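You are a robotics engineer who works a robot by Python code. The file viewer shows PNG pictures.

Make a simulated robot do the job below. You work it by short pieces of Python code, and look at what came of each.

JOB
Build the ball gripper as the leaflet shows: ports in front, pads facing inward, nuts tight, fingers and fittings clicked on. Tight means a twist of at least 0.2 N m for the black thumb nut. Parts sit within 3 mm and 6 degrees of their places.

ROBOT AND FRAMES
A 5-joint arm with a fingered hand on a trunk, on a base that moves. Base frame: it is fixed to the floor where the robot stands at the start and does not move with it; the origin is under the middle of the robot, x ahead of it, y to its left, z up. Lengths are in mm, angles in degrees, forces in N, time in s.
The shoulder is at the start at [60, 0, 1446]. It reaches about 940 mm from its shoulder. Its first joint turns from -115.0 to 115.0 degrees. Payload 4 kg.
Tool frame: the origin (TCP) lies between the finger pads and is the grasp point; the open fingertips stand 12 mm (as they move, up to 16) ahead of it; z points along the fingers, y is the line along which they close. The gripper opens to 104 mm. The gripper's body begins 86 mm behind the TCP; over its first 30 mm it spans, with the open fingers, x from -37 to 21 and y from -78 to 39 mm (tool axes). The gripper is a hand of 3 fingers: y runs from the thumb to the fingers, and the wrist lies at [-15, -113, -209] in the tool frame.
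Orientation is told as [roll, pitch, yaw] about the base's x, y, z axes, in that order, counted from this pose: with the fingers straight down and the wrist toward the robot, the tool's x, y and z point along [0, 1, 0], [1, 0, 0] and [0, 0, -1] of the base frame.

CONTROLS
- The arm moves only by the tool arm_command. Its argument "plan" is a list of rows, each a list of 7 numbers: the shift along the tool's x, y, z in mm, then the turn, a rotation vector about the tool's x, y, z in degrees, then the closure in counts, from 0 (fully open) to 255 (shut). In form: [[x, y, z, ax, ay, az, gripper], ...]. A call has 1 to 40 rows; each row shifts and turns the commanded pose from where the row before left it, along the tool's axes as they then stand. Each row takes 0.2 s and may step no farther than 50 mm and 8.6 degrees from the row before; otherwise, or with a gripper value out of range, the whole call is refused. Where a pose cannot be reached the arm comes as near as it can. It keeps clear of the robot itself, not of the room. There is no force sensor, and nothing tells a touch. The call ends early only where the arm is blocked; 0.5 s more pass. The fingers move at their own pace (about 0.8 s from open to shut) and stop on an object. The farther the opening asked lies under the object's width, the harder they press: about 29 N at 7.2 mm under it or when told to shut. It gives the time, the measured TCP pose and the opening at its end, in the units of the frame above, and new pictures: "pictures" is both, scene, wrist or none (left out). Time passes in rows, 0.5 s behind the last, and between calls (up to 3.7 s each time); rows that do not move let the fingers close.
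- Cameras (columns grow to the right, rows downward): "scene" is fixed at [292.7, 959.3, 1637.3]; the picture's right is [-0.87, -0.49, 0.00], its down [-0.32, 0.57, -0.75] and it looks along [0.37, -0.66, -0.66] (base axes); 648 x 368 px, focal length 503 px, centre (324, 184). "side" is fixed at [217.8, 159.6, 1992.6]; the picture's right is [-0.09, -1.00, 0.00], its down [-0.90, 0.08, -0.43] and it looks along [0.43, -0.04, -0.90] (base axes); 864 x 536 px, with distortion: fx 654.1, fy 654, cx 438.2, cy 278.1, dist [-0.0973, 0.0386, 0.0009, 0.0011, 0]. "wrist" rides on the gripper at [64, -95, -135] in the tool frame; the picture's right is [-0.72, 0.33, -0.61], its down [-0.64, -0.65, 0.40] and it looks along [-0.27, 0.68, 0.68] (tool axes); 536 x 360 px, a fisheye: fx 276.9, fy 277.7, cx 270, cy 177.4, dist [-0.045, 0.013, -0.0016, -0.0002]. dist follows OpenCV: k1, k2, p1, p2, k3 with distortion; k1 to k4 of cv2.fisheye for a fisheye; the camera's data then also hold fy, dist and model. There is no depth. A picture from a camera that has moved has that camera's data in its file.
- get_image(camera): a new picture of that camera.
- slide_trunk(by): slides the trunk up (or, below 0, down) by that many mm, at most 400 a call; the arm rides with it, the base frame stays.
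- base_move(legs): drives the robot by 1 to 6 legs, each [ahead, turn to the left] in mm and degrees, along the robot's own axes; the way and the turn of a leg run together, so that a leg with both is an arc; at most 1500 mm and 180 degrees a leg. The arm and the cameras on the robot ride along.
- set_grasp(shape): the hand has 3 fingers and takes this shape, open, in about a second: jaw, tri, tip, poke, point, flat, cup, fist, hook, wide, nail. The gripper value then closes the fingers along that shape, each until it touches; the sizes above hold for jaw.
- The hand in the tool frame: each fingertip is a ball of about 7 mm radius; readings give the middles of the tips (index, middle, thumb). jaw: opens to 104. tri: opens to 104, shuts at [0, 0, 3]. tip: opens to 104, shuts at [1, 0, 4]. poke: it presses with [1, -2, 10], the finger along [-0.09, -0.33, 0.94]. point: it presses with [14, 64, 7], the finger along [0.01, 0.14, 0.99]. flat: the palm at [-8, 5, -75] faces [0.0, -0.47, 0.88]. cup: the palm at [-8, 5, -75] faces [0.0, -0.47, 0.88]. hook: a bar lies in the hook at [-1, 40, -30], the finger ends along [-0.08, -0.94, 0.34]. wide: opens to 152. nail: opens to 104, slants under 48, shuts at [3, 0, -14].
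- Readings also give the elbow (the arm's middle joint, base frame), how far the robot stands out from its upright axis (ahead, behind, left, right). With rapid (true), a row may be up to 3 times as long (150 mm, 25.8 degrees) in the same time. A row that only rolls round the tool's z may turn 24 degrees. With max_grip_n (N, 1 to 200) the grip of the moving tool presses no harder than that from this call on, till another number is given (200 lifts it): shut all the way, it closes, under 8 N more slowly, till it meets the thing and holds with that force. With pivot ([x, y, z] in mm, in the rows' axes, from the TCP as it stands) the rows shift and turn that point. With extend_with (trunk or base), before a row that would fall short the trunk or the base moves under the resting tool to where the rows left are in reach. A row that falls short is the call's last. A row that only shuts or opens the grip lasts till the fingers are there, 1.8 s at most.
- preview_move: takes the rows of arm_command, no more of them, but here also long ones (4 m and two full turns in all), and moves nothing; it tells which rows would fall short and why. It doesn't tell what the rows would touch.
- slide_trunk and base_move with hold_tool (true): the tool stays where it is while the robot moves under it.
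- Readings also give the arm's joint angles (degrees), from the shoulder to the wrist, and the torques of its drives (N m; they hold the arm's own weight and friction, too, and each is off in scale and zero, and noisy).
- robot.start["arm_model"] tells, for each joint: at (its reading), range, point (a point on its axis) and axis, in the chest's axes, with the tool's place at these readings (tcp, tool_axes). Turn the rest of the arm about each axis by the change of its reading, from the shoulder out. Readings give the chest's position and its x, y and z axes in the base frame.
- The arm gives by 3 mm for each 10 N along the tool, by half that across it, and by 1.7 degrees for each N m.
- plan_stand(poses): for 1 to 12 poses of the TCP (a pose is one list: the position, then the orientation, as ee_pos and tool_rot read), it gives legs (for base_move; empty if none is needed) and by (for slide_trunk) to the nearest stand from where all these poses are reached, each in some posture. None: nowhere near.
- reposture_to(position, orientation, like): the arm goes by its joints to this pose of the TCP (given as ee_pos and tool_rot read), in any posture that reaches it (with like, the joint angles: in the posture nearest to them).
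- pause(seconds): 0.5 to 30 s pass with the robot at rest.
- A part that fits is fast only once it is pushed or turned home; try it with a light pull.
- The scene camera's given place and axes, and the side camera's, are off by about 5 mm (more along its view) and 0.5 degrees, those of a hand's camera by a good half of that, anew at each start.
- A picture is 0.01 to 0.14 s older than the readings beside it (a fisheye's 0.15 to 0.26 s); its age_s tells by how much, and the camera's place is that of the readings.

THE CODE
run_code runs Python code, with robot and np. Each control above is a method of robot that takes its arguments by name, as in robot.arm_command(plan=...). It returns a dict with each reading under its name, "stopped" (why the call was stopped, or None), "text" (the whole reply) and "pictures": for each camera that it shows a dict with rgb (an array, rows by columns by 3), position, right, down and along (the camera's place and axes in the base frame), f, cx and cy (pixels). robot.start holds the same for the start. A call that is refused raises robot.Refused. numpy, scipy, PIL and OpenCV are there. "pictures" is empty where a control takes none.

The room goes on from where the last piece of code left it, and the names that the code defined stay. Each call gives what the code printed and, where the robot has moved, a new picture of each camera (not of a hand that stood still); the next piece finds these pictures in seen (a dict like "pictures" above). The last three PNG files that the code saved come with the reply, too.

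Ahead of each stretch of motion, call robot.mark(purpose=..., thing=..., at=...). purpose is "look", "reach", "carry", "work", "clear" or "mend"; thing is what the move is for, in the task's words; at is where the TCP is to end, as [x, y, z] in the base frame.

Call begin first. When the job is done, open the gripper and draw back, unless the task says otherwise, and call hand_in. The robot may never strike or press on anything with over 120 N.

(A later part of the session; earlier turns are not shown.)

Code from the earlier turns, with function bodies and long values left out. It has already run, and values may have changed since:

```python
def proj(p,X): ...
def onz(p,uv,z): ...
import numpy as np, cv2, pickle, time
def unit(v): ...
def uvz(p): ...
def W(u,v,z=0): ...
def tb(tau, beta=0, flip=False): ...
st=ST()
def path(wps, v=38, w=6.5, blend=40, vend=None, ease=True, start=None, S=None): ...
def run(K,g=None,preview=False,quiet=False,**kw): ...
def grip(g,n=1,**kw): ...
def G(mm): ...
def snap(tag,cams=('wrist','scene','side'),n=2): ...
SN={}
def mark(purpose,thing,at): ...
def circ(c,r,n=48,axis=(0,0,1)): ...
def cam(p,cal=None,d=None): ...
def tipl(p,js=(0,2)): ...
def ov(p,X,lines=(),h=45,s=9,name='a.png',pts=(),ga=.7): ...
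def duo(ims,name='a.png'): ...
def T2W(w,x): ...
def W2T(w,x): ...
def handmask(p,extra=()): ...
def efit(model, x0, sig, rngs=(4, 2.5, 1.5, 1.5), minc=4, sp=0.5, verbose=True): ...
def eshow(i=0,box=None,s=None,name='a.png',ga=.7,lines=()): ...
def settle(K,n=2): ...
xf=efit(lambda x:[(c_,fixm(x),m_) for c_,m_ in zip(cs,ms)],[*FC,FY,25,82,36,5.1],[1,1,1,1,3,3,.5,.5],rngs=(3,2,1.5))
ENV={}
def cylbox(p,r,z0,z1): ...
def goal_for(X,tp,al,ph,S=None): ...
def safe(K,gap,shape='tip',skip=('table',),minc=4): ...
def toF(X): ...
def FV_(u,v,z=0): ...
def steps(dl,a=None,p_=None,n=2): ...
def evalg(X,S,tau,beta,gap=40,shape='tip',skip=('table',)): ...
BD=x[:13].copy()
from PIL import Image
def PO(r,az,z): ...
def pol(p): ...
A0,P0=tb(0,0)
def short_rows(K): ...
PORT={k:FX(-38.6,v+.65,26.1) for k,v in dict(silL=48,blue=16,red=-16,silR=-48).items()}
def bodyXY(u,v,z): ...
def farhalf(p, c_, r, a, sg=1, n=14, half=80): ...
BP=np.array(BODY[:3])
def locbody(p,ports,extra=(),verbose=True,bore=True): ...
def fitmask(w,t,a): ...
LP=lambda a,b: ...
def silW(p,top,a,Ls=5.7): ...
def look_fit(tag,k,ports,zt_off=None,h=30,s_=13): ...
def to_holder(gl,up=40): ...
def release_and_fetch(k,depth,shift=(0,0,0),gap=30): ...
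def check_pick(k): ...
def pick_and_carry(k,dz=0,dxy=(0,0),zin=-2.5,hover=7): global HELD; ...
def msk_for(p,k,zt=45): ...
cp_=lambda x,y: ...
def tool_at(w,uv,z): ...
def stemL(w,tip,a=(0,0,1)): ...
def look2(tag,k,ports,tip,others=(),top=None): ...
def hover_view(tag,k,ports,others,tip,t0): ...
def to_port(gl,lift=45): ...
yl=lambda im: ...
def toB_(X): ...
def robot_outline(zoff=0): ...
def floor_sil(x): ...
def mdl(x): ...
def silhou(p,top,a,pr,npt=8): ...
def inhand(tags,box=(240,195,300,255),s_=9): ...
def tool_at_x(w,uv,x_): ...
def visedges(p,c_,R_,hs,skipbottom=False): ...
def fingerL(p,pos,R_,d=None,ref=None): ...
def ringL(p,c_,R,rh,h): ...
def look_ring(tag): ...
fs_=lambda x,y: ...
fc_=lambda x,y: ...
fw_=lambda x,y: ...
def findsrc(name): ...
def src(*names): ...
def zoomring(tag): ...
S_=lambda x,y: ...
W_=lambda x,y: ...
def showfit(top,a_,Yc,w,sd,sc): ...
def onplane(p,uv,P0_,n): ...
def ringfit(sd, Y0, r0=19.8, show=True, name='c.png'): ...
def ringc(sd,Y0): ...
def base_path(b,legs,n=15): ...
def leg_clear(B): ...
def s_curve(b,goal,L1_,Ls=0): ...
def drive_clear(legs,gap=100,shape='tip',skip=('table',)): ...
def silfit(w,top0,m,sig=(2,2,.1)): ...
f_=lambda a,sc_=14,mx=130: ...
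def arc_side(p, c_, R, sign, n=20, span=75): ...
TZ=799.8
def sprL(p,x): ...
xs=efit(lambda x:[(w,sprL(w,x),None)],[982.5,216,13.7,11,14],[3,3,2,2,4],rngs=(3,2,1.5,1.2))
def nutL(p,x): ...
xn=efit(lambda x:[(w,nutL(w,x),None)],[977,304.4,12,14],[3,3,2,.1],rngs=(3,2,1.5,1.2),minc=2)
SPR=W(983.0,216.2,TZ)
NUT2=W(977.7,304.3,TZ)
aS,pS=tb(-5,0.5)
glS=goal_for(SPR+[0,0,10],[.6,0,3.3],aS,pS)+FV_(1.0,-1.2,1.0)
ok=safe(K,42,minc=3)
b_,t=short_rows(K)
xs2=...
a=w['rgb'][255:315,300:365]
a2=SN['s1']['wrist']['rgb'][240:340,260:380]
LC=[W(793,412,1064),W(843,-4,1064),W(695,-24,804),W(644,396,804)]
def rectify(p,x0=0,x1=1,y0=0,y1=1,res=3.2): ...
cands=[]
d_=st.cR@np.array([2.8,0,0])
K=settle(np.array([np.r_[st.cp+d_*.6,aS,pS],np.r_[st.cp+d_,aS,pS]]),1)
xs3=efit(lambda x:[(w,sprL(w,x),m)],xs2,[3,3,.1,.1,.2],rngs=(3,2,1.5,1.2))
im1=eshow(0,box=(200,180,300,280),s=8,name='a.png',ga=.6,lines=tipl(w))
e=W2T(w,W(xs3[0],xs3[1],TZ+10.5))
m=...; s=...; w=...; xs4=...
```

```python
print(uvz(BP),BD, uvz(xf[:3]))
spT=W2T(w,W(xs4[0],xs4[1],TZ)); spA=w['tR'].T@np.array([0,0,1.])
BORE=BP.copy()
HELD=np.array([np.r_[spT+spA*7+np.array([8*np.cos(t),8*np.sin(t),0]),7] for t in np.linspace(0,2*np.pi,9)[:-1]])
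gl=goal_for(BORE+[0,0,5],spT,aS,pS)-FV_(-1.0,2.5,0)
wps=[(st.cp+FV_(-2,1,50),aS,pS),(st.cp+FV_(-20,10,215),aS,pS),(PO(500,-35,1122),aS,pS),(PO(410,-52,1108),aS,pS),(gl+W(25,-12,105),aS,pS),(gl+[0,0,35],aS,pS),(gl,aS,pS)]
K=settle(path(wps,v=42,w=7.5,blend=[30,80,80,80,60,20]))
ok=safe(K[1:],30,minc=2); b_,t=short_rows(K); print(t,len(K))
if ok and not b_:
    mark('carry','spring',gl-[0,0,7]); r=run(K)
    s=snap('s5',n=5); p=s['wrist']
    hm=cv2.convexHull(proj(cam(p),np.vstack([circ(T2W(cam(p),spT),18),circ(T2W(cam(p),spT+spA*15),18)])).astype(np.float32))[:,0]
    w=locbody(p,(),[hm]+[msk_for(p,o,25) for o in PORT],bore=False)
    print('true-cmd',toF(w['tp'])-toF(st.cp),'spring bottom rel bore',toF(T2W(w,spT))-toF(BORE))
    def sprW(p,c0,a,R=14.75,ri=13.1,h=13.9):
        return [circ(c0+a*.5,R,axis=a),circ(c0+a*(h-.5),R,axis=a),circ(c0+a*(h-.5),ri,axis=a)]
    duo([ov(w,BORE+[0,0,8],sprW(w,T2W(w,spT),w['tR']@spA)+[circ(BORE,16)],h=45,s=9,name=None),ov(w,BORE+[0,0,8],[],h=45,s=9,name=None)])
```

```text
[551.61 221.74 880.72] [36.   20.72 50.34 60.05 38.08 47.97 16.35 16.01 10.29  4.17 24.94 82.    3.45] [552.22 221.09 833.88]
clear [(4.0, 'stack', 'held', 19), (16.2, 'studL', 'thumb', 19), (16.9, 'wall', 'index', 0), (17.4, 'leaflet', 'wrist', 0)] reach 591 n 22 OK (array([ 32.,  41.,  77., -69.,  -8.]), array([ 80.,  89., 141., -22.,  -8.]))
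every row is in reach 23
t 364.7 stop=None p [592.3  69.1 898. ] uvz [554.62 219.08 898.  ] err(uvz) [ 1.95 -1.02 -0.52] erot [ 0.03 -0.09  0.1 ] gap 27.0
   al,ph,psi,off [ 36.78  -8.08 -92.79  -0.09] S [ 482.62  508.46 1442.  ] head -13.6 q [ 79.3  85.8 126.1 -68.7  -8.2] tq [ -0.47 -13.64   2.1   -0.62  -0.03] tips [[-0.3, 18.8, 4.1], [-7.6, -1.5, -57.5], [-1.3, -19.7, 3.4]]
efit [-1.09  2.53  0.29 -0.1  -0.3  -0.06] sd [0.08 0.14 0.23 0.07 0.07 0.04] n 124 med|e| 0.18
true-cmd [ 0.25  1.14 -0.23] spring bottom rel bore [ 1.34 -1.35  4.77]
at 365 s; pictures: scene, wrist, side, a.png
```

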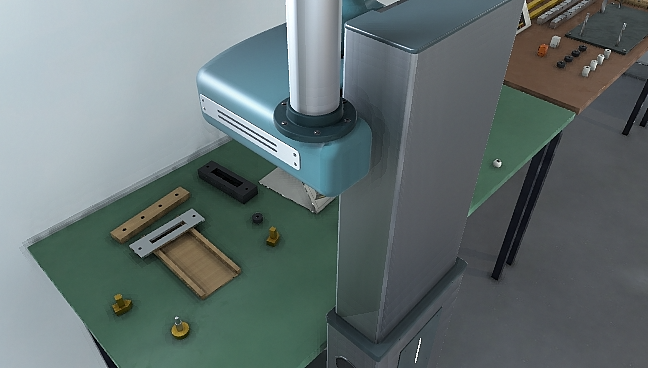

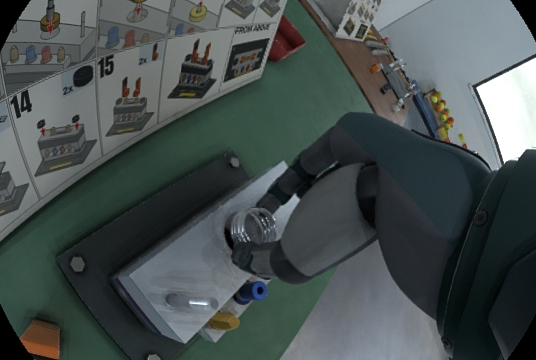

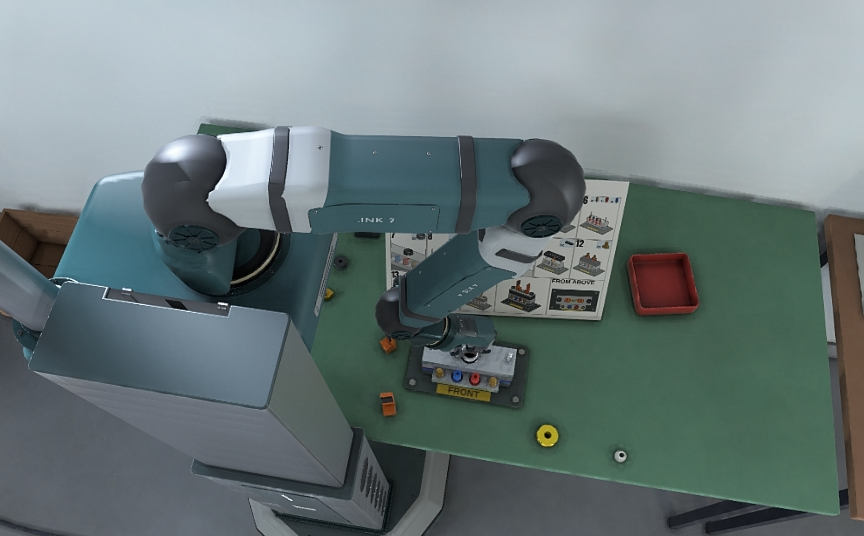

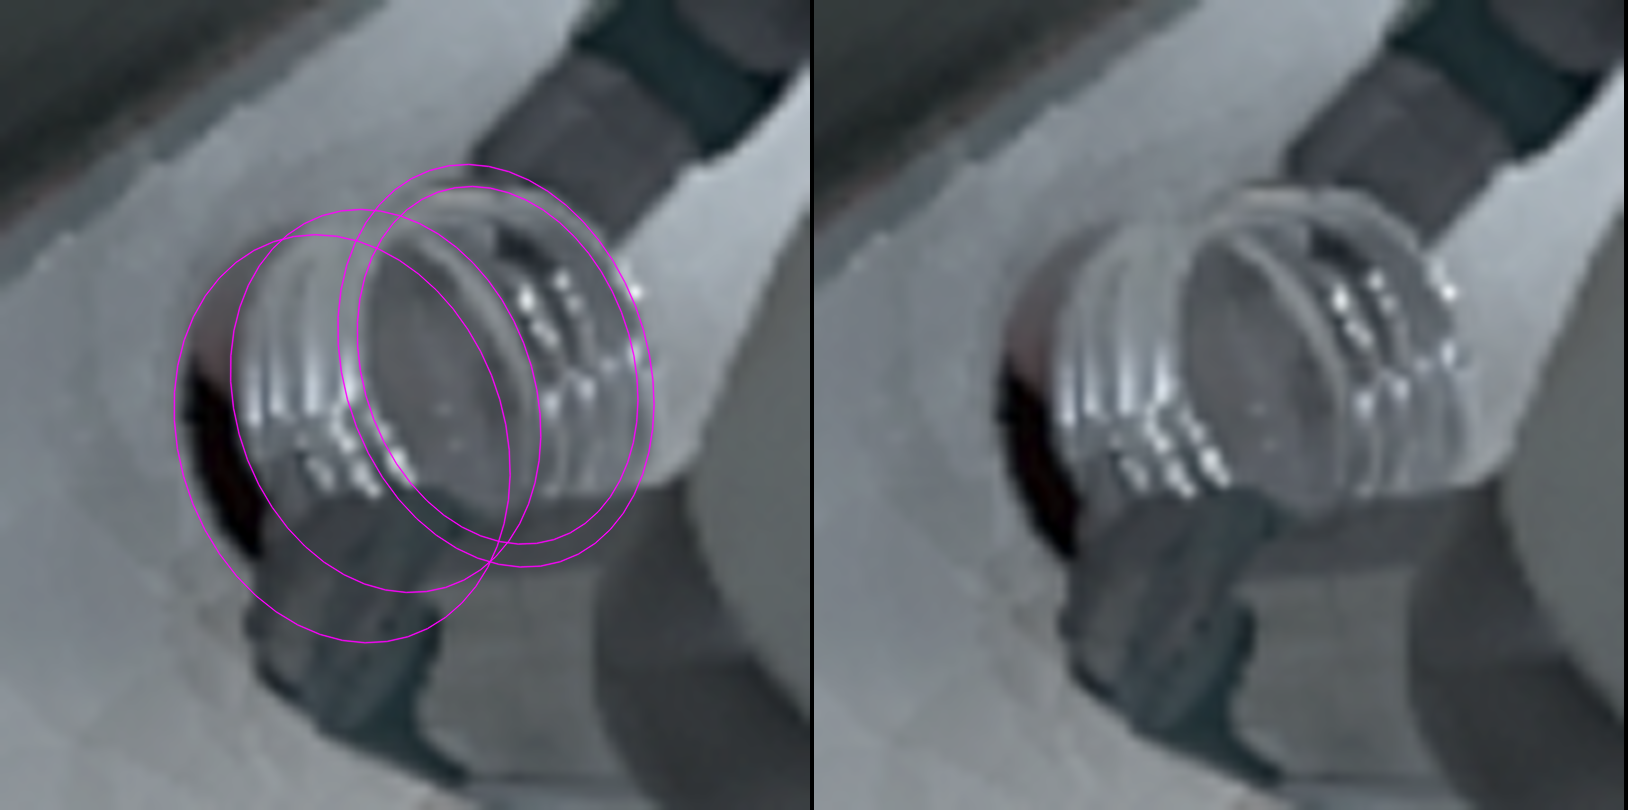

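```python
sd=cam(s['side']); m=handmask(w)
m=np.zeros_like(m); q0_=proj(w,BORE+[0,0,8])[0]; cv2.fillPoly(m,[np.array([(q0_[0]-22,q0_[1]+8),(q0_[0]+40,q0_[1]+8),(q0_[0]+40,q0_[1]+45),(q0_[0]-22,q0_[1]+45)],np.int32)],1)
def spr2(p,x):
    c0=BORE+FV_(*x[:3]); a=unit(np.array([0,0,1.])+FV_(x[3],x[4],0)); R,h=x[5],x[6]
    return [farhalf(p,c0+a*(h-.8),R,a,1,24,95),farhalf(p,c0+a*.8,R,a,-1,20,80),farhalf(p,c0+a*(h-.8),R-1.8,a,-1,16,60),farhalf(p,c0+a*.8,R-1.8,a,1,16,60)]
x5=efit(lambda x:[(w,spr2(w,x),m)],[1.3,-.6,4.8,0,0,14.2,13.9],[1.5,1.5,.7,.05,.05,.7,.5],rngs=(2,1.5,1.2,1.2),minc=3); im1=eshow(0,name=None,ga=.7,s=10)
c0=BORE+FV_(*x5[:3]); a=unit(np.array([0,0,1.])+FV_(x5[3],x5[4],0))
duo([im1,ov(sd,BORE+[0,0,8],sprW(sd,c0,a,x5[5],x5[5]-1.8)+[circ(BORE,16)],h=17,s=16,name=None,ga=1),ov(sd,BORE+[0,0,8],[],h=17,s=16,name=None,ga=1)])
sd0=cam(SN['s1']['side']); ov(sd0,BORE,[circ(BORE,16)],h=17,s=16,name='b.png',ga=1)
```

```text
efit [ 1.01 -0.84  4.87 -0.02  0.01 14.36 13.98] sd [0.26 0.53 0.65 0.01 0.02 0.24 0.28] n 51 med|e| 0.35
at 365 s; pictures: a.png, b.png
```

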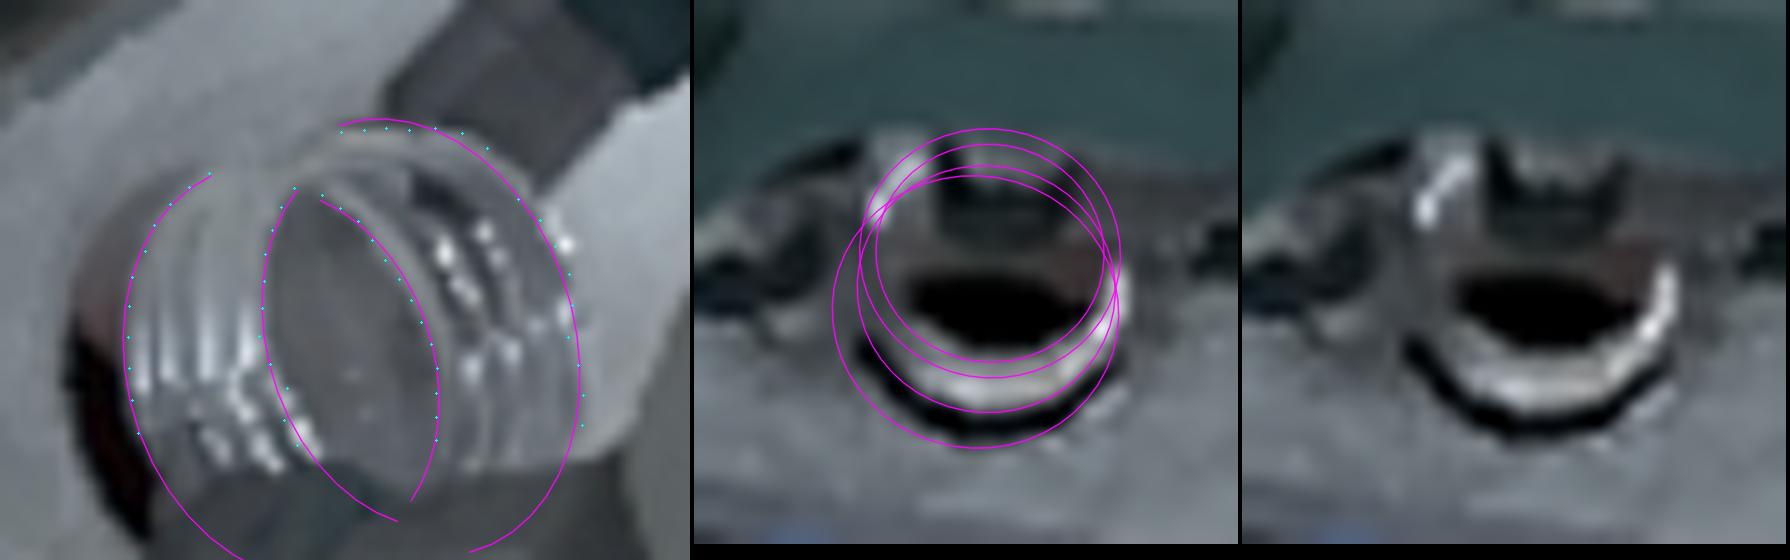

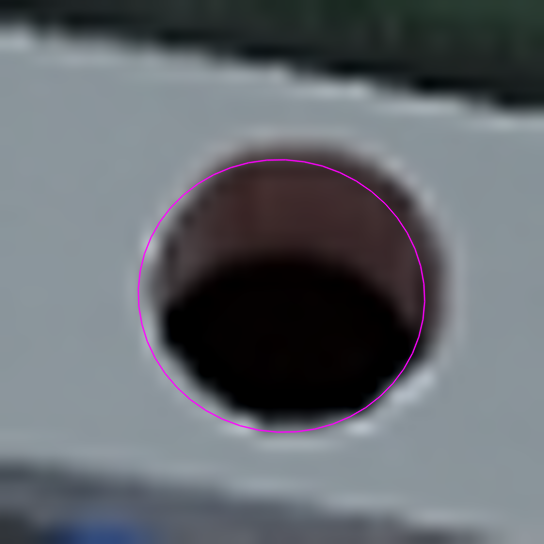

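```python
mark('carry','spring',st.cp+FV_(-.7,.2,-6.6))
r=run(steps([(-.7,.2,-2.5),(-.7,.2,-5),(-.7,.2,-6.6)]))
def look_bore(tag,tipT=None,ztop=25,rad=20):
    s=snap(tag,n=4); p=s['wrist']; c_=cam(p)
    hm=cv2.convexHull(proj(c_,np.vstack([circ(BORE,rad),circ(BORE+[0,0,ztop],rad)])).astype(np.float32))[:,0]
    w=locbody(p,(),[hm]+[msk_for(p,o,25) for o in PORT],bore=False,verbose=False)
    print('hand rel bore',toF(w['tp'])-toF(BORE),'true-cmd',toF(w['tp'])-toF(st.cp),'tq6',st.tq[5],'' if tipT is None else ('pt rel bore',toF(T2W(w,tipT))-toF(BORE)))
    return w,cam(s['side'])
w,sd=look_bore('s6',spT)
duo([ov(w,BORE+[0,0,8],[circ(BORE,16)],h=35,s=9,name=None),ov(w,BORE+[0,0,8],[],h=35,s=9,name=None),ov(sd,BORE+[0,0,8],[],h=17,s=16,name=None,ga=1)])
```

```text
t 365.8 stop=None p [590.6  70.7 892.5] uvz [552.56 220.19 892.5 ] err(uvz) [ 0.6  -0.11  0.58] erot [-0.32  0.02  0.03] gap 25.9
   al,ph,psi,off [ 37.1   -8.24 -93.06  -0.18] S [ 482.67  508.68 1442.1 ] head -13.6 q [ 79.6  86.7 125.4 -69.2  -8.4] tq [ -0.47 -10.57   2.16   0.26  -0.04] tips [[-0.3, 20.0, 3.9], [-7.6, -1.5, -57.5], [0.0, -20.0, 2.6]]
hand rel bore [-0.21 -0.17 13.06] true-cmd [-0.56  1.28  1.86] tq6 0.26 ('pt rel bore', array([-0.2 , -1.09,  0.26]))
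at 366 s; pictures: scene, wrist, side, a.png
```

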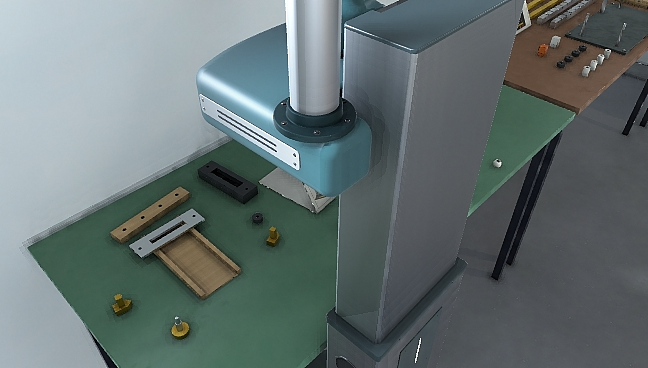

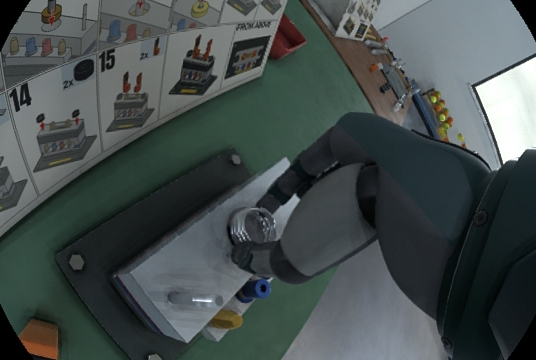

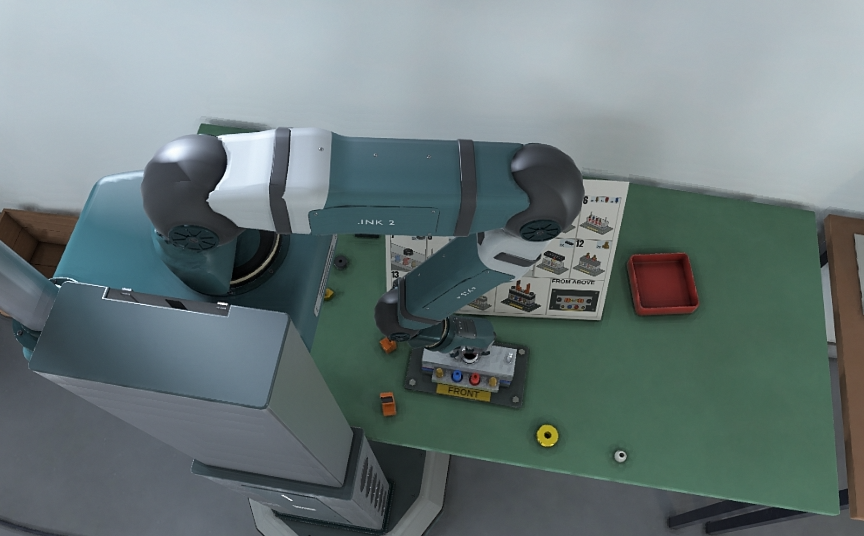

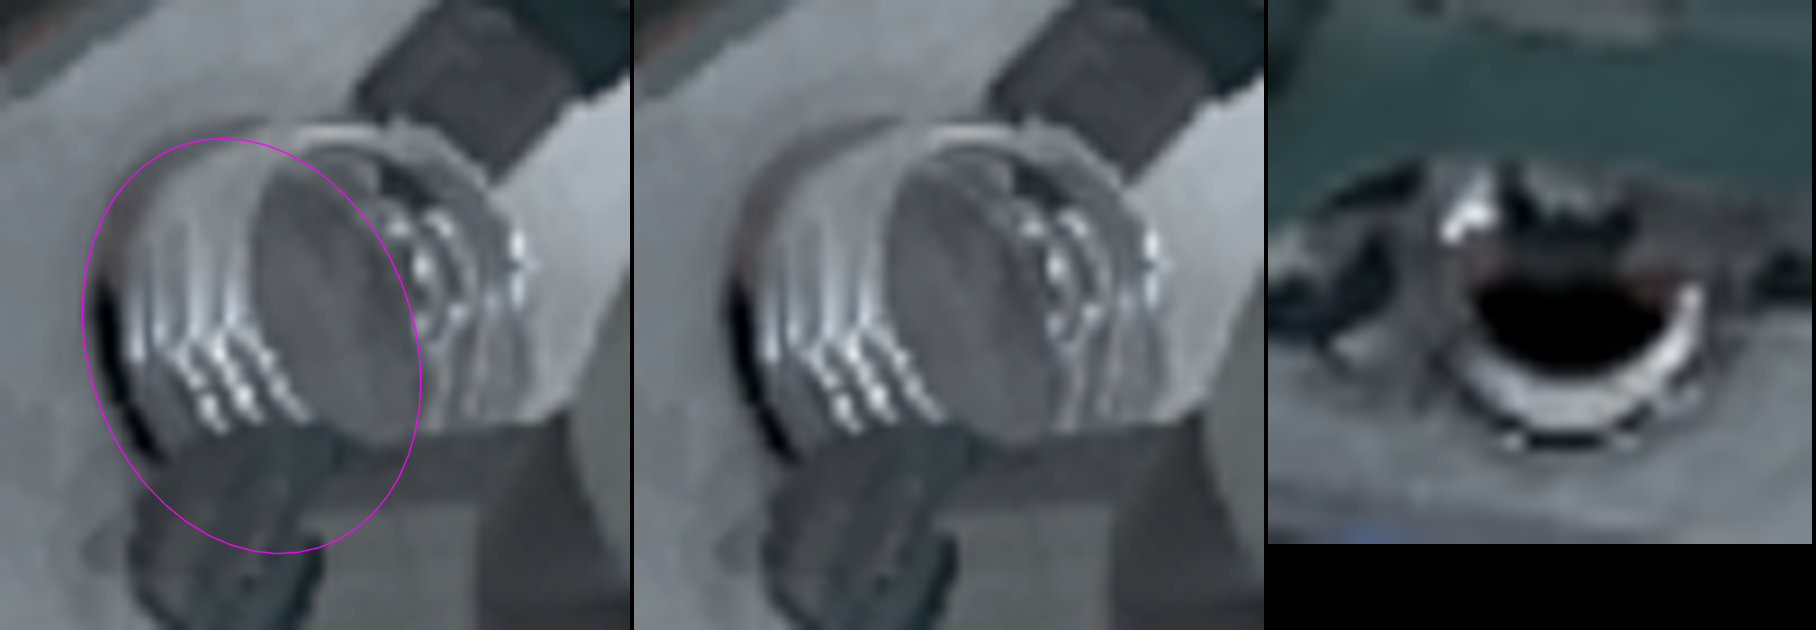

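```python
mark('clear','spring',st.cp+[0,0,1.5])
r=run(steps([(0,0,.8),(0,0,1.5)],n=1),g=[G(40)]*3)
HELD=None
w,sd=look_bore('s7')
duo([ov(w,BORE+[0,0,0],[circ(BORE,16)],h=35,s=9,name=None),ov(sd,BORE+[0,0,0],[],h=17,s=16,name=None,ga=.6)])
```

```text
t 367.5 stop=None p [590.8  71.  893.4] uvz [552.68 220.53 893.4 ] err(uvz) [ 0.72  0.23 -0.02] erot [-0.13  0.07  0.03] gap 42.6
   al,ph,psi,off [ 36.9   -8.13 -92.92  -0.28] S [ 482.5   508.53 1442.01] head -13.6 q [ 79.7  86.6 125.5 -68.9  -8.5] tq [ -0.15 -12.19   1.69  -0.21   0.02] tips [[0.5, 28.9, 3.6], [-8.6, -3.7, -48.0], [0.8, -27.5, 2.0]]
hand rel bore [-0.41 -0.09 13.59] true-cmd [-0.76  1.36  0.9 ] tq6 -0.21
at 368 s; pictures: scene, wrist, side, a.png
```

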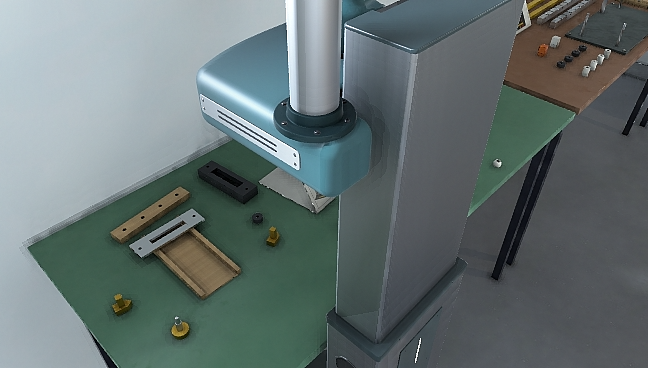

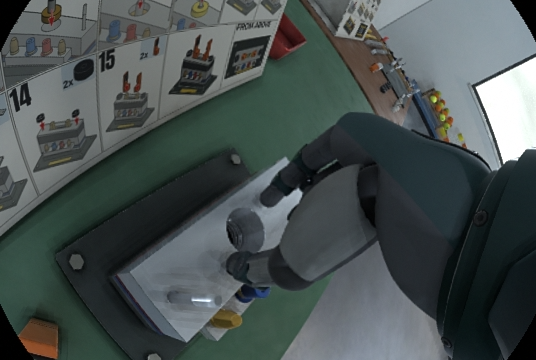

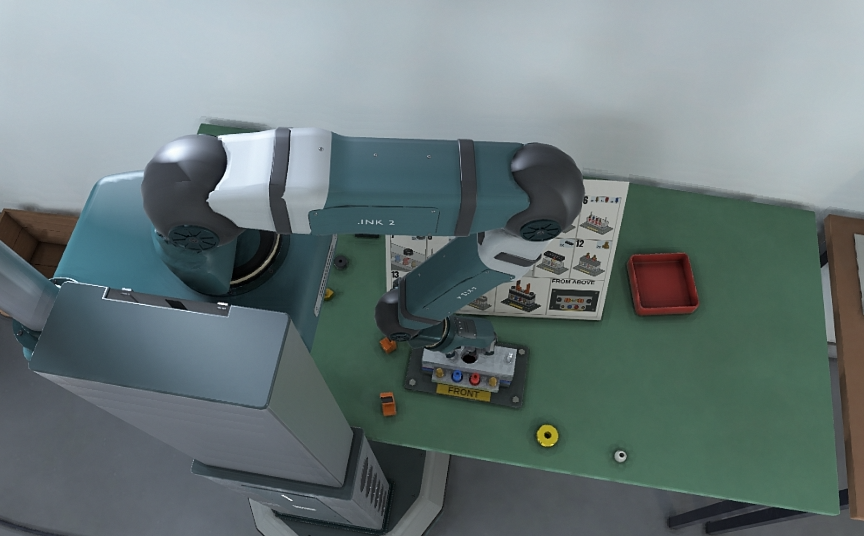

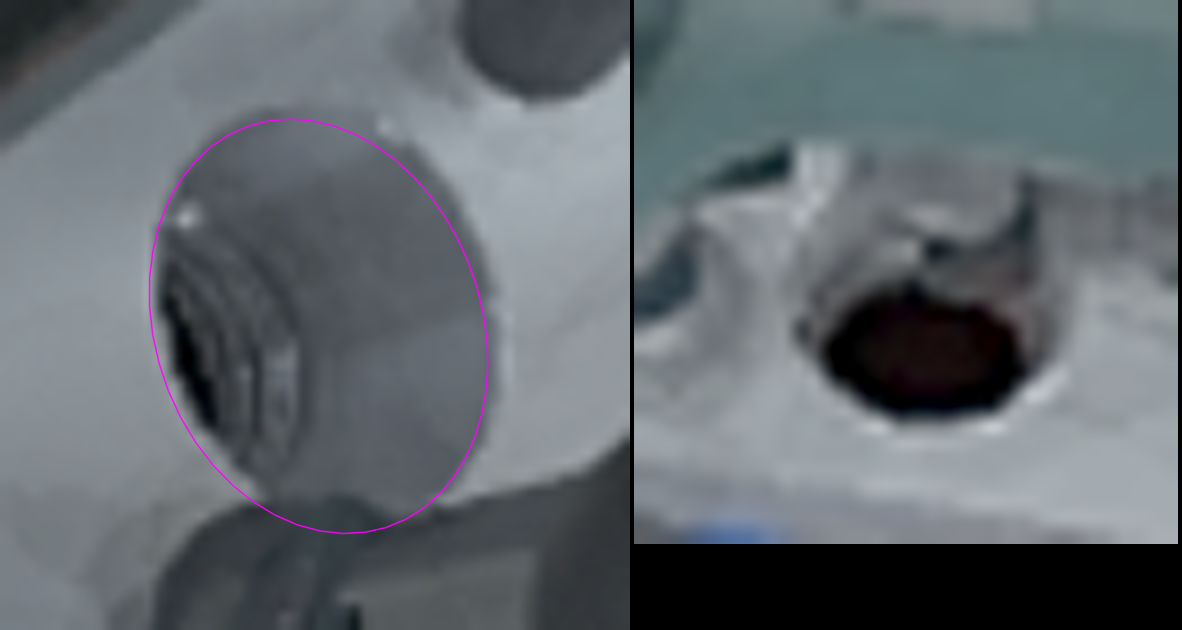

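```python
im0=ov(w,BORE,[circ(BORE,16),circ(BORE-[0,0,22],14.4),circ(BORE-[0,0,36],12.6)],h=30,s=9,name=None)
sd=cam(SN['r7']['side']); sc=cam(SN['r7']['scene']); X=W(600,804,825)
a=ov(sd,X,[],h=20,s=14,name=None,ga=.8); b=ov(sc,X,[],h=20,s=14,name=None,ga=.8)
duo([im0,a,b]); print(proj(sd,X),proj(sc,X))
cands=[]
for t_,s_ in SN.items():
    if 'wrist' in s_:
        c_=cam(s_['wrist']); q_=proj(c_,X)[0]; m_=handmask(s_['wrist'])
        if 15<q_[0]<520 and 15<q_[1]<345 and m_[int(q_[1]),int(q_[0])]==0 and (X-c_['position'])@c_['along']>0: cands.append((round(np.linalg.norm(X-c_['position'])),t_,q_.round().tolist()))
print(sorted(cands)[:8])
duo([ov(cam(SN[t_]['wrist']),X,[],h=30,s=7,name=None) for _,t_,_ in sorted(cands)[:4]],'b.png')
```

```text
[[181.07 292.48]] [[178.91 324.8 ]]
[(148, 'c2', [29.0, 181.0]), (148, 'c3', [32.0, 179.0]), (199, 'c1', [43.0, 213.0]), (311, 'd3', [117.0, 162.0]), (428, 'e2', [329.0, 72.0]), (438, 'e3', [313.0, 79.0]), (439, 'e1', [311.0, 81.0])]
at 368 s; pictures: a.png, b.png
```

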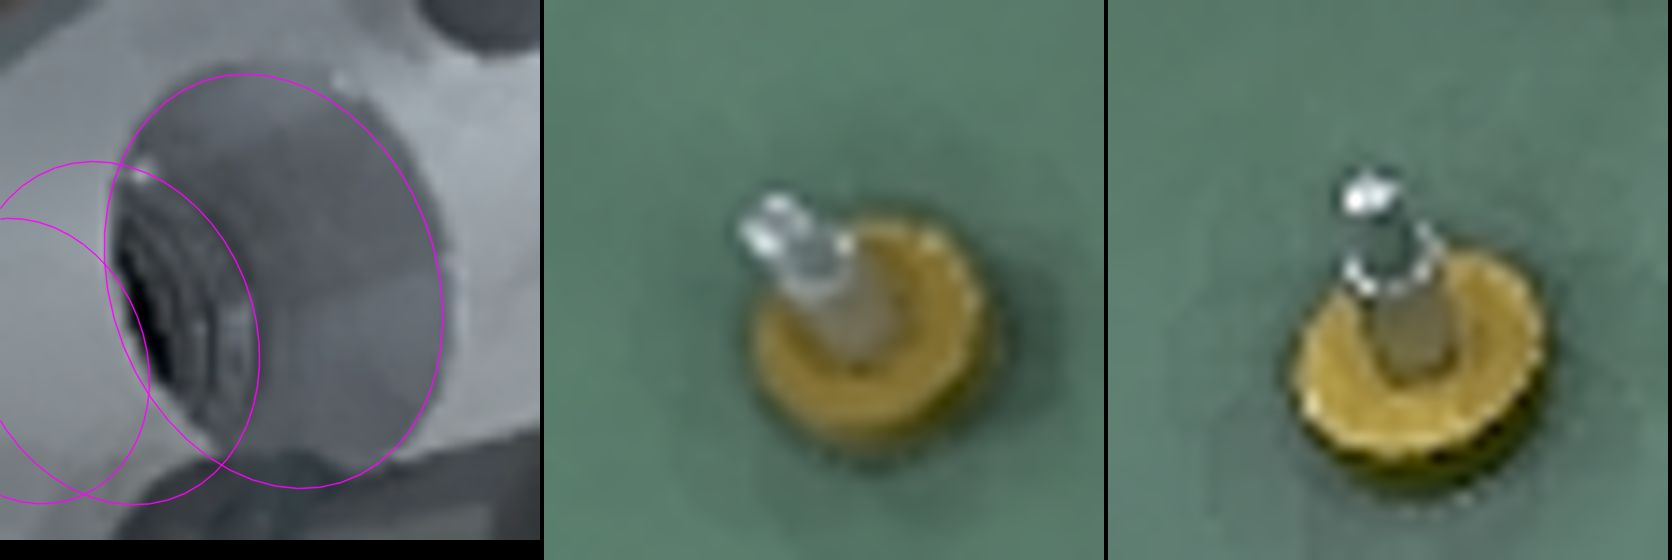

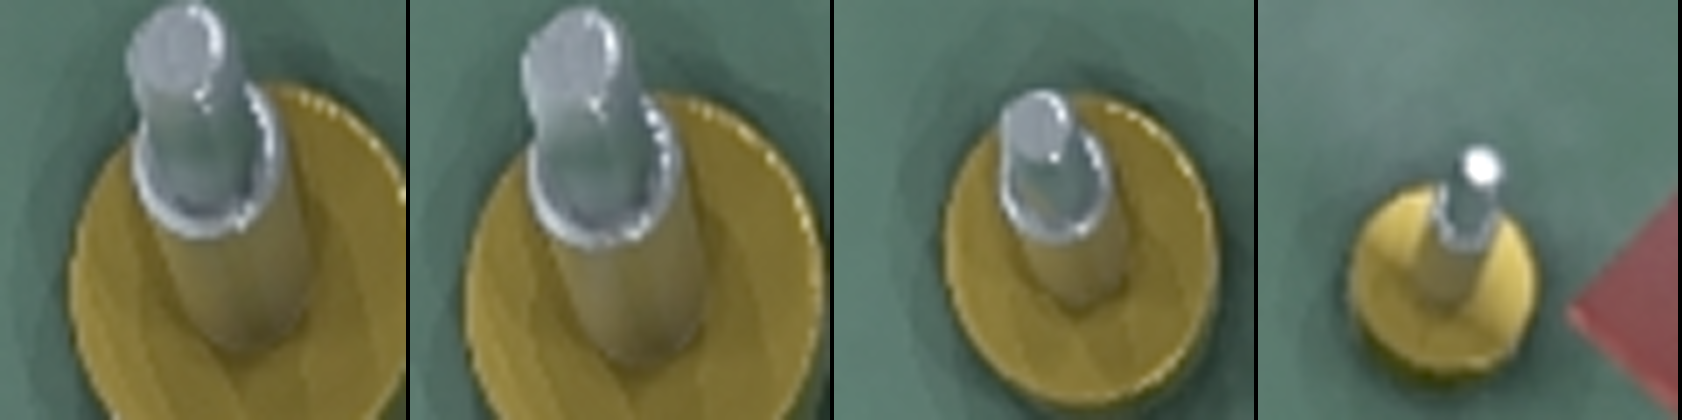

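```python
UP=np.array([0,0,1.])
def pistL(p,c0,d,a=UP):
    R,hd,r1,h1,r2,h2=d
    L=[farhalf(p,c0+a*hd,R,a,-1,24,130),farhalf(p,c0+a*.5,R,a,-1,12,60),farhalf(p,c0+a*h1,r1,a,-1,12,90),circ(c0+a*h2,r2,16,axis=a),farhalf(p,c0+a*hd,r1,a,-1,8,70)]
    L+=silhou(p,c0,a,[(hd,r1),(h1,r1)],6)+silhou(p,c0,a,[(h1+3,r2),(h2,r2)],4)
    return L
views=[cam(SN['r7']['side']),cam(SN['r7']['scene']),cam(SN['c1']['wrist']),cam(SN['d3']['wrist']),cam(SN['c3']['wrist'])]
def mdl_(x):
    out=[]
    for i,p in enumerate(views):
        o=np.r_[x[8+2*i:10+2*i],0]; out.append((p,pistL(p,W(x[0],x[1],TZ)+o,x[2:8]),None))
    return out
xp=efit(mdl_,[600,804,15.5,10,5.4,35,3.7,48]+[0]*10,[4,4,1,3,1,4,1,4]+[1.2]*10,rngs=(3,2.5,2,1.5,1.2),minc=3)
duo([cv2.resize(eshow(i,name=None),(380,420)) for i in range(5)])
```

```text
efit [603.17 805.94  16.56   1.52   6.15  24.95   3.38  40.37   1.98   2.2    3.78  -5.15  -0.28   0.15  -3.74   0.03  -1.41   2.87] sd [0.55 0.54 0.08 0.34 0.06 0.39 0.06 0.32 0.56 0.56 0.56 0.57 0.54 0.54 0.55 0.54 0.54 0.54] n 452 med|e| 0.34
at 368 s; pictures: a.png
```

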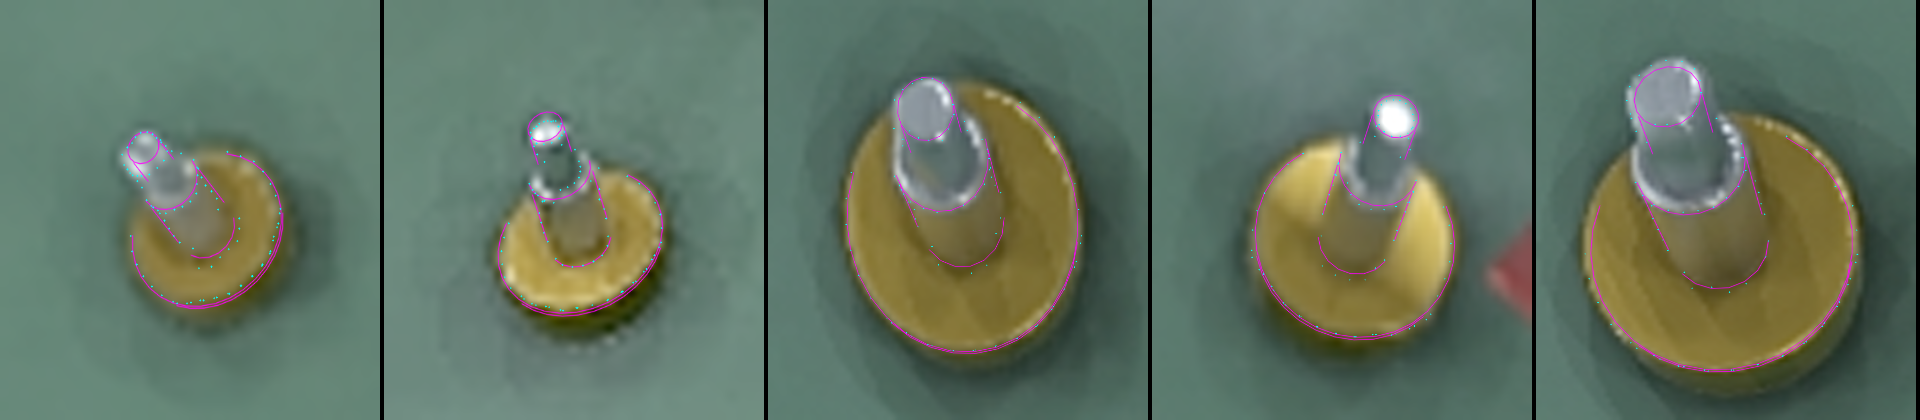

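```python
def pistL(p,c0,d,a=UP,bottom=False):
    R,hd,r1,h1,r2,h2=d
    L=[farhalf(p,c0+a*hd,R,a,-1,24,130),farhalf(p,c0+a*h1,r1,a,-1,12,90),circ(c0+a*h2,r2,16,axis=a),farhalf(p,c0+a*hd,r1,a,-1,8,70)]
    if bottom: L.append(farhalf(p,c0+a*.5,R,a,-1,12,60))
    L+=silhou(p,c0,a,[(hd,r1),(h1,r1)],6)+silhou(p,c0,a,[(h1+3,r2),(h2,r2)],4)
    return L
xp=efit(mdl_,[600.5,804,15.5,10.5,5.7,33.5,3.3,48.5]+[0]*10,[4,4,1,3,1,4,1,4]+[1.0]*10,rngs=(3,2.5,2,1.5,1.2),minc=3)
PD=xp[2:8]; PIST=W(xp[0],xp[1],TZ)
duo([cv2.resize(eshow(i,name=None,lines=[farhalf(views[i],PIST+np.r_[xp[8+2*i:10+2*i],0.5],xp[2],UP,-1,12,80)]),(380,420)) for i in range(5)])
print(pol(PIST))
for tau,beta in [(0,0)]:
    print(evalg(PIST+[0,0,40],st.S,tau,beta,gap=30,skip=('table','pist'))[0])
```

```text
efit [599.38 803.66  16.06  12.46   5.87  33.65   3.24  48.73   1.12  -0.67   1.41   0.42   1.92  -0.94  -4.83   0.38   0.3    0.8 ] sd [0.54 0.49 0.09 0.86 0.06 0.79 0.05 0.69 0.48 0.52 0.5  0.64 0.48 0.46 0.47 0.46 0.46 0.49] n 395 med|e| 0.23
[317.43  68.4  799.8 ]
[(92.5, 'sl1', 'index'), (217.0, 'sl2', 'wrist'), (270.3, 'nut1', 'wrist')]
at 368 s; pictures: a.png
```

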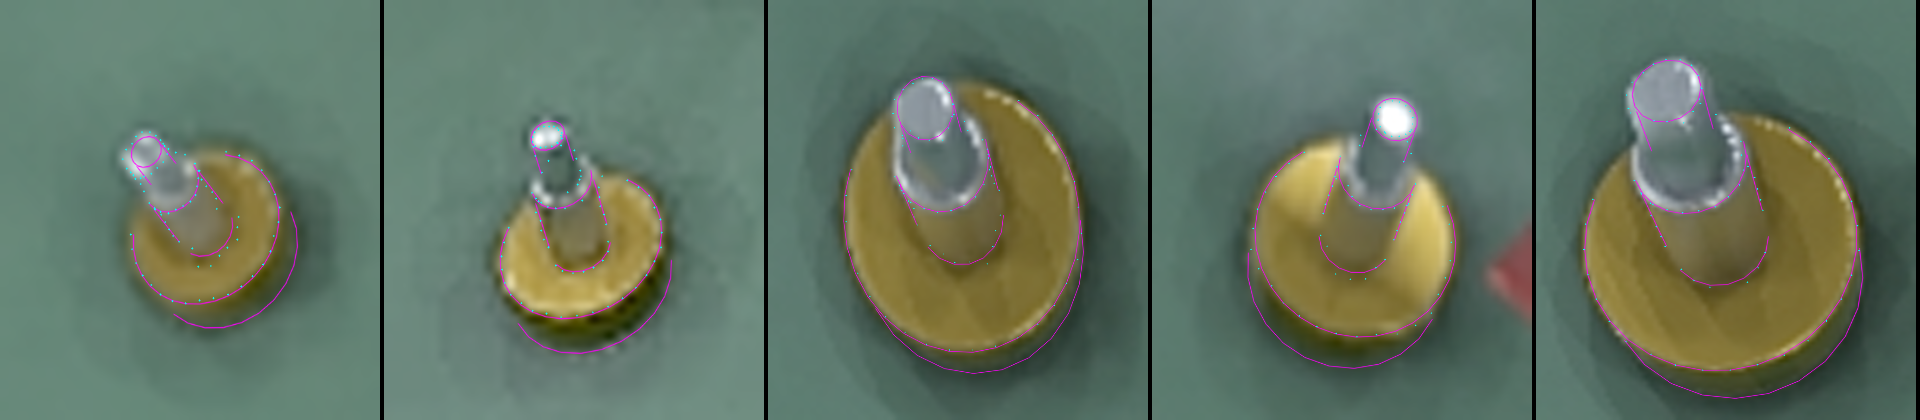

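```python
ENV['pist']=cylbox(PIST,6,800,849)
gl=goal_for(PIST+[0,0,28],[.5,.5,3.4],A0,P0)
hov=gl+[0,0,22]
wps=[(st.cp+FV_(3,0,30),aS,pS),(W(603,252,938),38,-4),(PO(216,-50,938),38,P0),(PO(213,-32,938),38,P0),(PO(225,-10,936),38,P0),(PO(285,35,925),A0,P0),(hov+[0,0,45],A0,P0),(hov,A0,P0)]
K=settle(path(wps,v=45,w=7.8,blend=[18,45,45,45,60,60,30]))
ok=safe(K[1:],36,minc=4,skip=('table','pist')); b_,t=short_rows(K); print(t,len(K))
if ok and not b_:
    mark('reach','piston',gl); r=run(K,g=[G(40)]*3+[G(34)]*(len(K)-3))
    s=snap('t1',n=5); w=cam(s['wrist']); sc=cam(s['scene']); m=handmask(w)
    x=efit(lambda x:[(w,pistL(w,PIST+x,PD,bottom=True),m)],np.zeros(3),[3,3,1.5],rngs=(4,2.5,1.5,1.2),minc=3)
    print('grip pt in tool',W2T(w,PIST+x+[0,0,28]))
    duo([eshow(0,name=None,box=(190,180,300,290),s=7,lines=tipl(w)),ov(sc,PIST+[0,0,40],pistL(sc,PIST+np.r_[xp[10:12],0],PD)+tipl(w),h=38,s=10,name=None)])
```

```text
clear [(8.0, 'leaflet', 'index', 6), (17.4, 'studL', 'thumb', 0), (37.7, 'stack', 'thumb', 0), (52.2, 'f1', 'thumb', 3)] reach 430 n 23 OK (array([-64.,  81., 116., -88.,  -6.]), array([ 73.,  92., 139., -65.,  -0.]))
every row is in reach 24
t 373.2 stop=None p [783.8 619.7 854.3] uvz [598.1 800.4 854.3] err(uvz) [-1.53 -2.59  1.1 ] erot [-0.05  0.13  0.13] gap 35.5
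   al,ph,psi,off [36.9  -0.12 50.57  0.22] S [ 482.62  508.87 1442.  ] head -13.6 q [-64.6  92.  116.6 -65.5   0.2] tq [ -0.66 -13.6    1.68  -0.53   0.04] tips [[-0.1, 24.1, 4.2], [-8.5, -3.9, -47.1], [0.3, -24.9, 3.0]]
efit [ 3.44 -1.28 -1.85] sd [0.42 0.18 0.65] n 59 med|e| 0.37
grip pt in tool [-3.35  4.72 28.34]
at 373 s; pictures: scene, wrist, side, a.png
```

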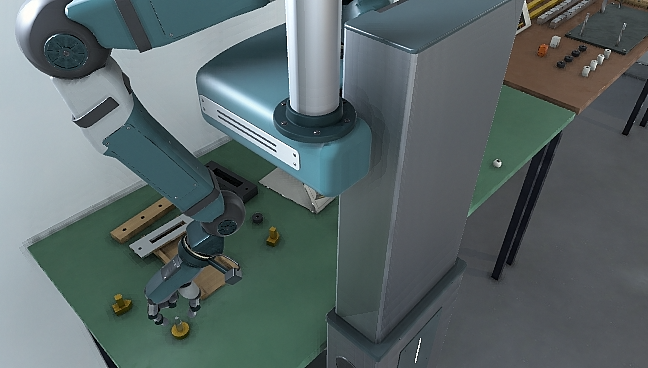

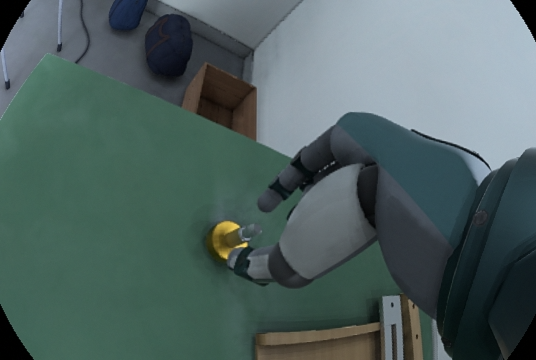

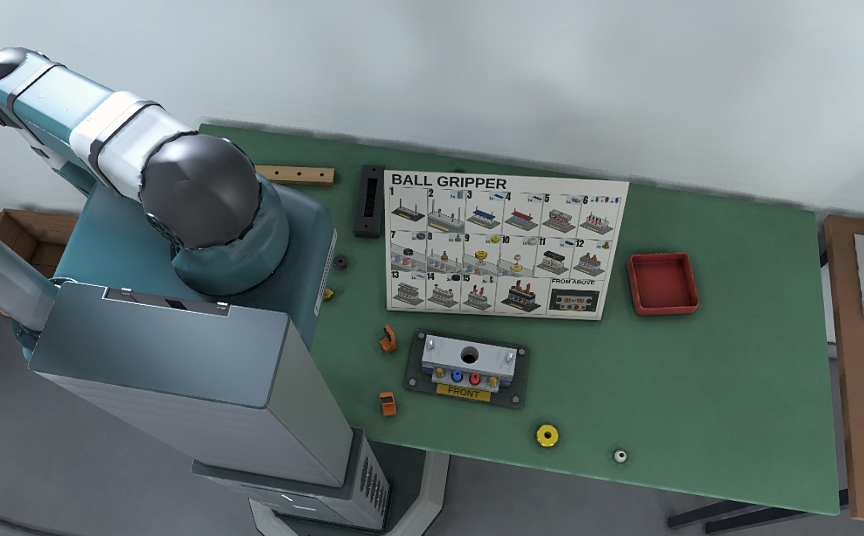

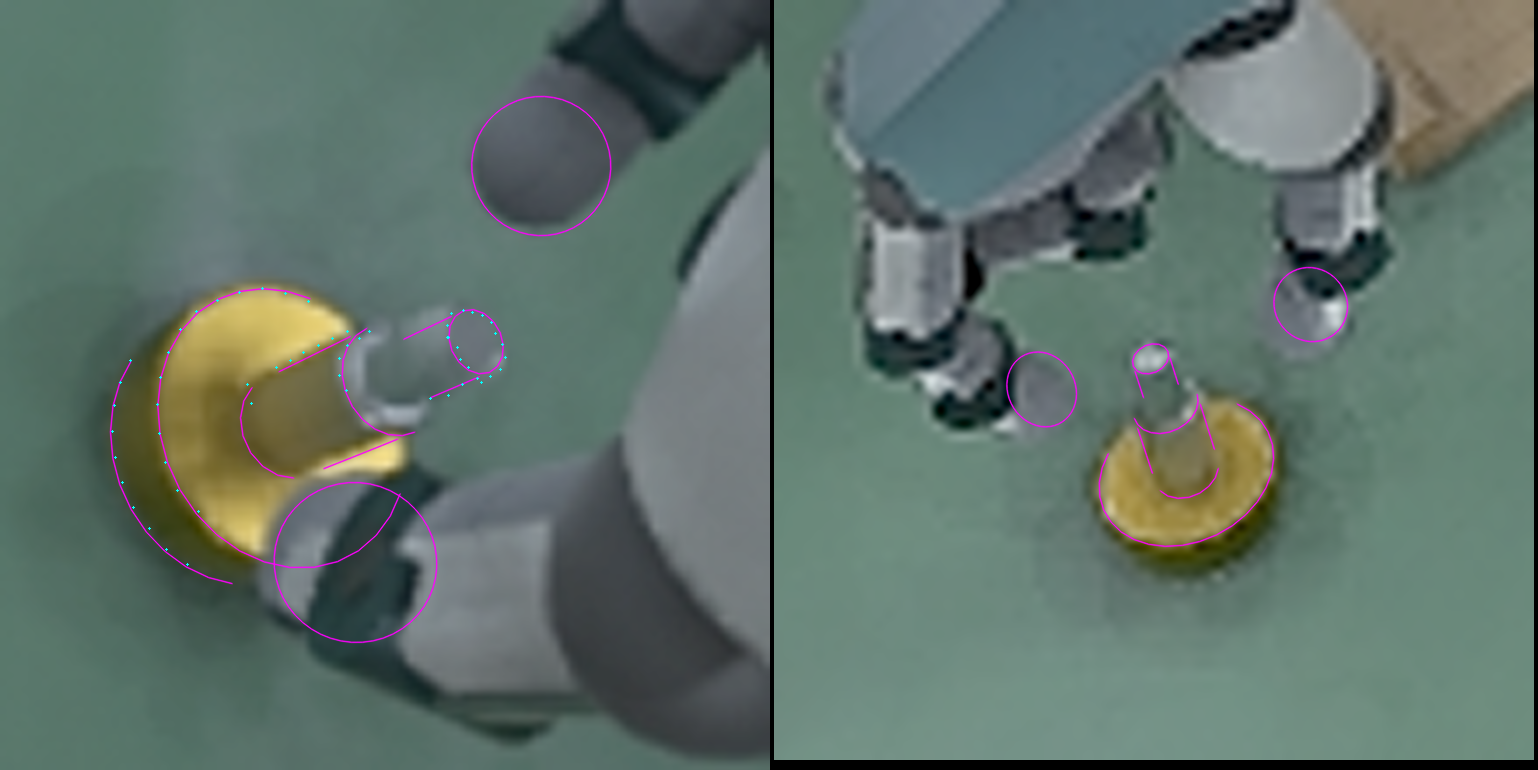

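```python
def mdl_(x): return [(w,pistL(w,PIST+x[:3],x[3:9],bottom=True),m),(sc,pistL(sc,PIST+x[:3]+np.r_[x[9:11],0],x[3:9]),None)]
x=efit(mdl_,np.r_[2,-1,0,15.7,12,5.5,33.7,3.2,48.7,0,0],[3,3,.8,.4,.7,.4,1,.3,1,.6,.6],rngs=(2.5,2,1.5,1.2),minc=3)
PD=x[3:9]; PI2=PIST+x[:3]
print(uvz(PI2),'grip pt in tool',W2T(w,PI2+[0,0,28]))
duo([eshow(0,name=None,box=(195,205,275,275),s=9),eshow(1,name=None)])
```

```text
efit [ 3.04 -1.15 -0.96 15.8  11.59  6.15 33.35  3.1  48.1  -0.6   0.93] sd [0.39 0.16 0.62 0.13 0.34 0.14 0.47 0.1  0.35 0.22 0.38] n 137 med|e| 0.18
[602.62 803.32 798.84] grip pt in tool [-2.96  4.57 27.45]
at 373 s; pictures: a.png
```

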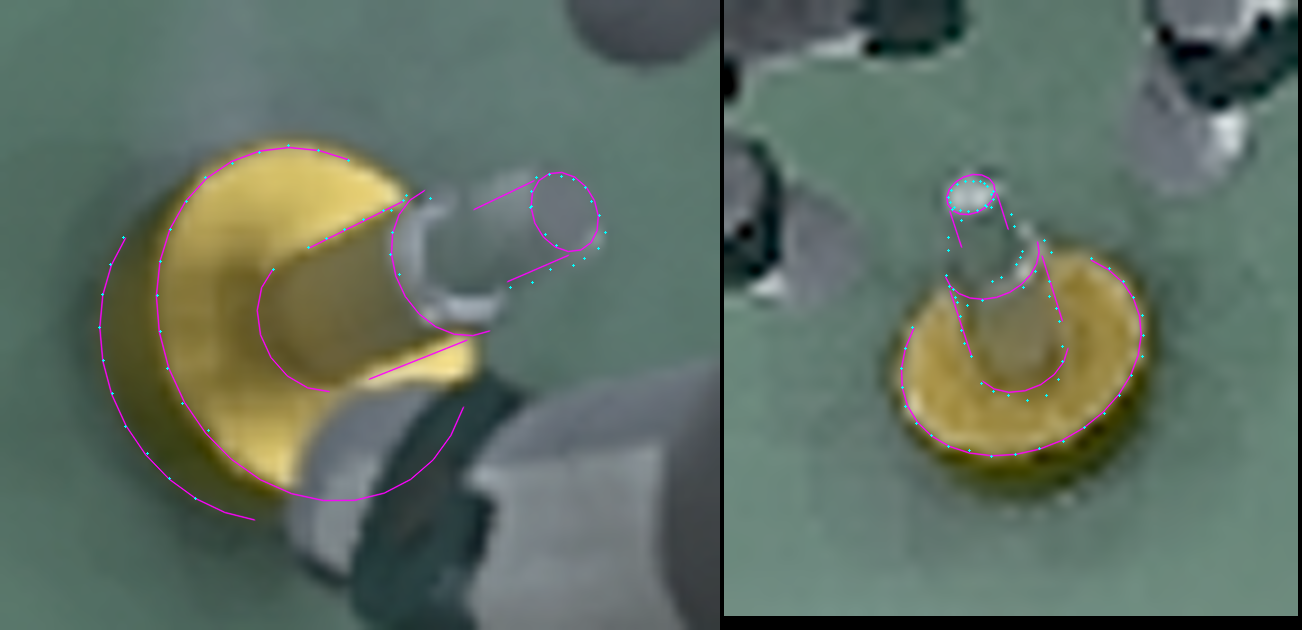

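```python
d_=st.cR@np.array([-3.5,2.2,23.0])
K=settle(np.array([np.r_[st.cp+d_*[.8,.8,.35],A0,P0],np.r_[st.cp+d_*[1,1,.75],A0,P0],np.r_[st.cp+d_,A0,P0]]),2)
mark('reach','piston',K[-1,:3]); r=run(K,g=[G(32),G(28),G(24),G(24),G(24)])
PD=np.array([15.8,11.7,5.5,33.5,3.2,48.3])
s=snap('t2',n=5); w=cam(s['wrist']); sc=cam(s['scene']); m=handmask(w)
def mdl_(x): return [(w,pistL(w,PI2+x,PD,bottom=True),m)]
x=efit(mdl_,np.zeros(3),[3,3,.7],rngs=(3,2,1.5,1.2),minc=3); PI3=PI2+x
print(uvz(PI3),'grip pt in tool',W2T(w,PI3+[0,0,28]))
duo([eshow(0,name=None,box=(200,185,300,285),s=8,lines=tipl(w)),ov(sc,PIST+[0,0,30],pistL(sc,PI3,PD)+tipl(w),h=33,s=12,name=None)])
```

```text
t 374.7 stop=None p [788.7 620.1 831.5] uvz [602.73 802.05 831.5 ] err(uvz) [-0.99 -1.5   1.3 ] erot [-0.18  0.08  0.17] gap 23.9
   al,ph,psi,off [36.8  -0.13 50.03  0.1 ] S [ 482.71  508.89 1442.  ] head -13.6 q [-63.8  95.4 112.1 -64.3   0. ] tq [ -0.29 -13.87   1.44  -0.7    0.09] tips [[0.7, 12.6, 2.3], [-8.7, -4.0, -50.6], [0.3, -14.0, 0.7]]
efit [-1.23  0.8  -0.12] sd [0.37 0.2  0.63] n 31 med|e| 0.25
[601.22 803.78 798.72] grip pt in tool [2.1  0.95 4.77]
at 375 s; pictures: scene, wrist, side, a.png
```

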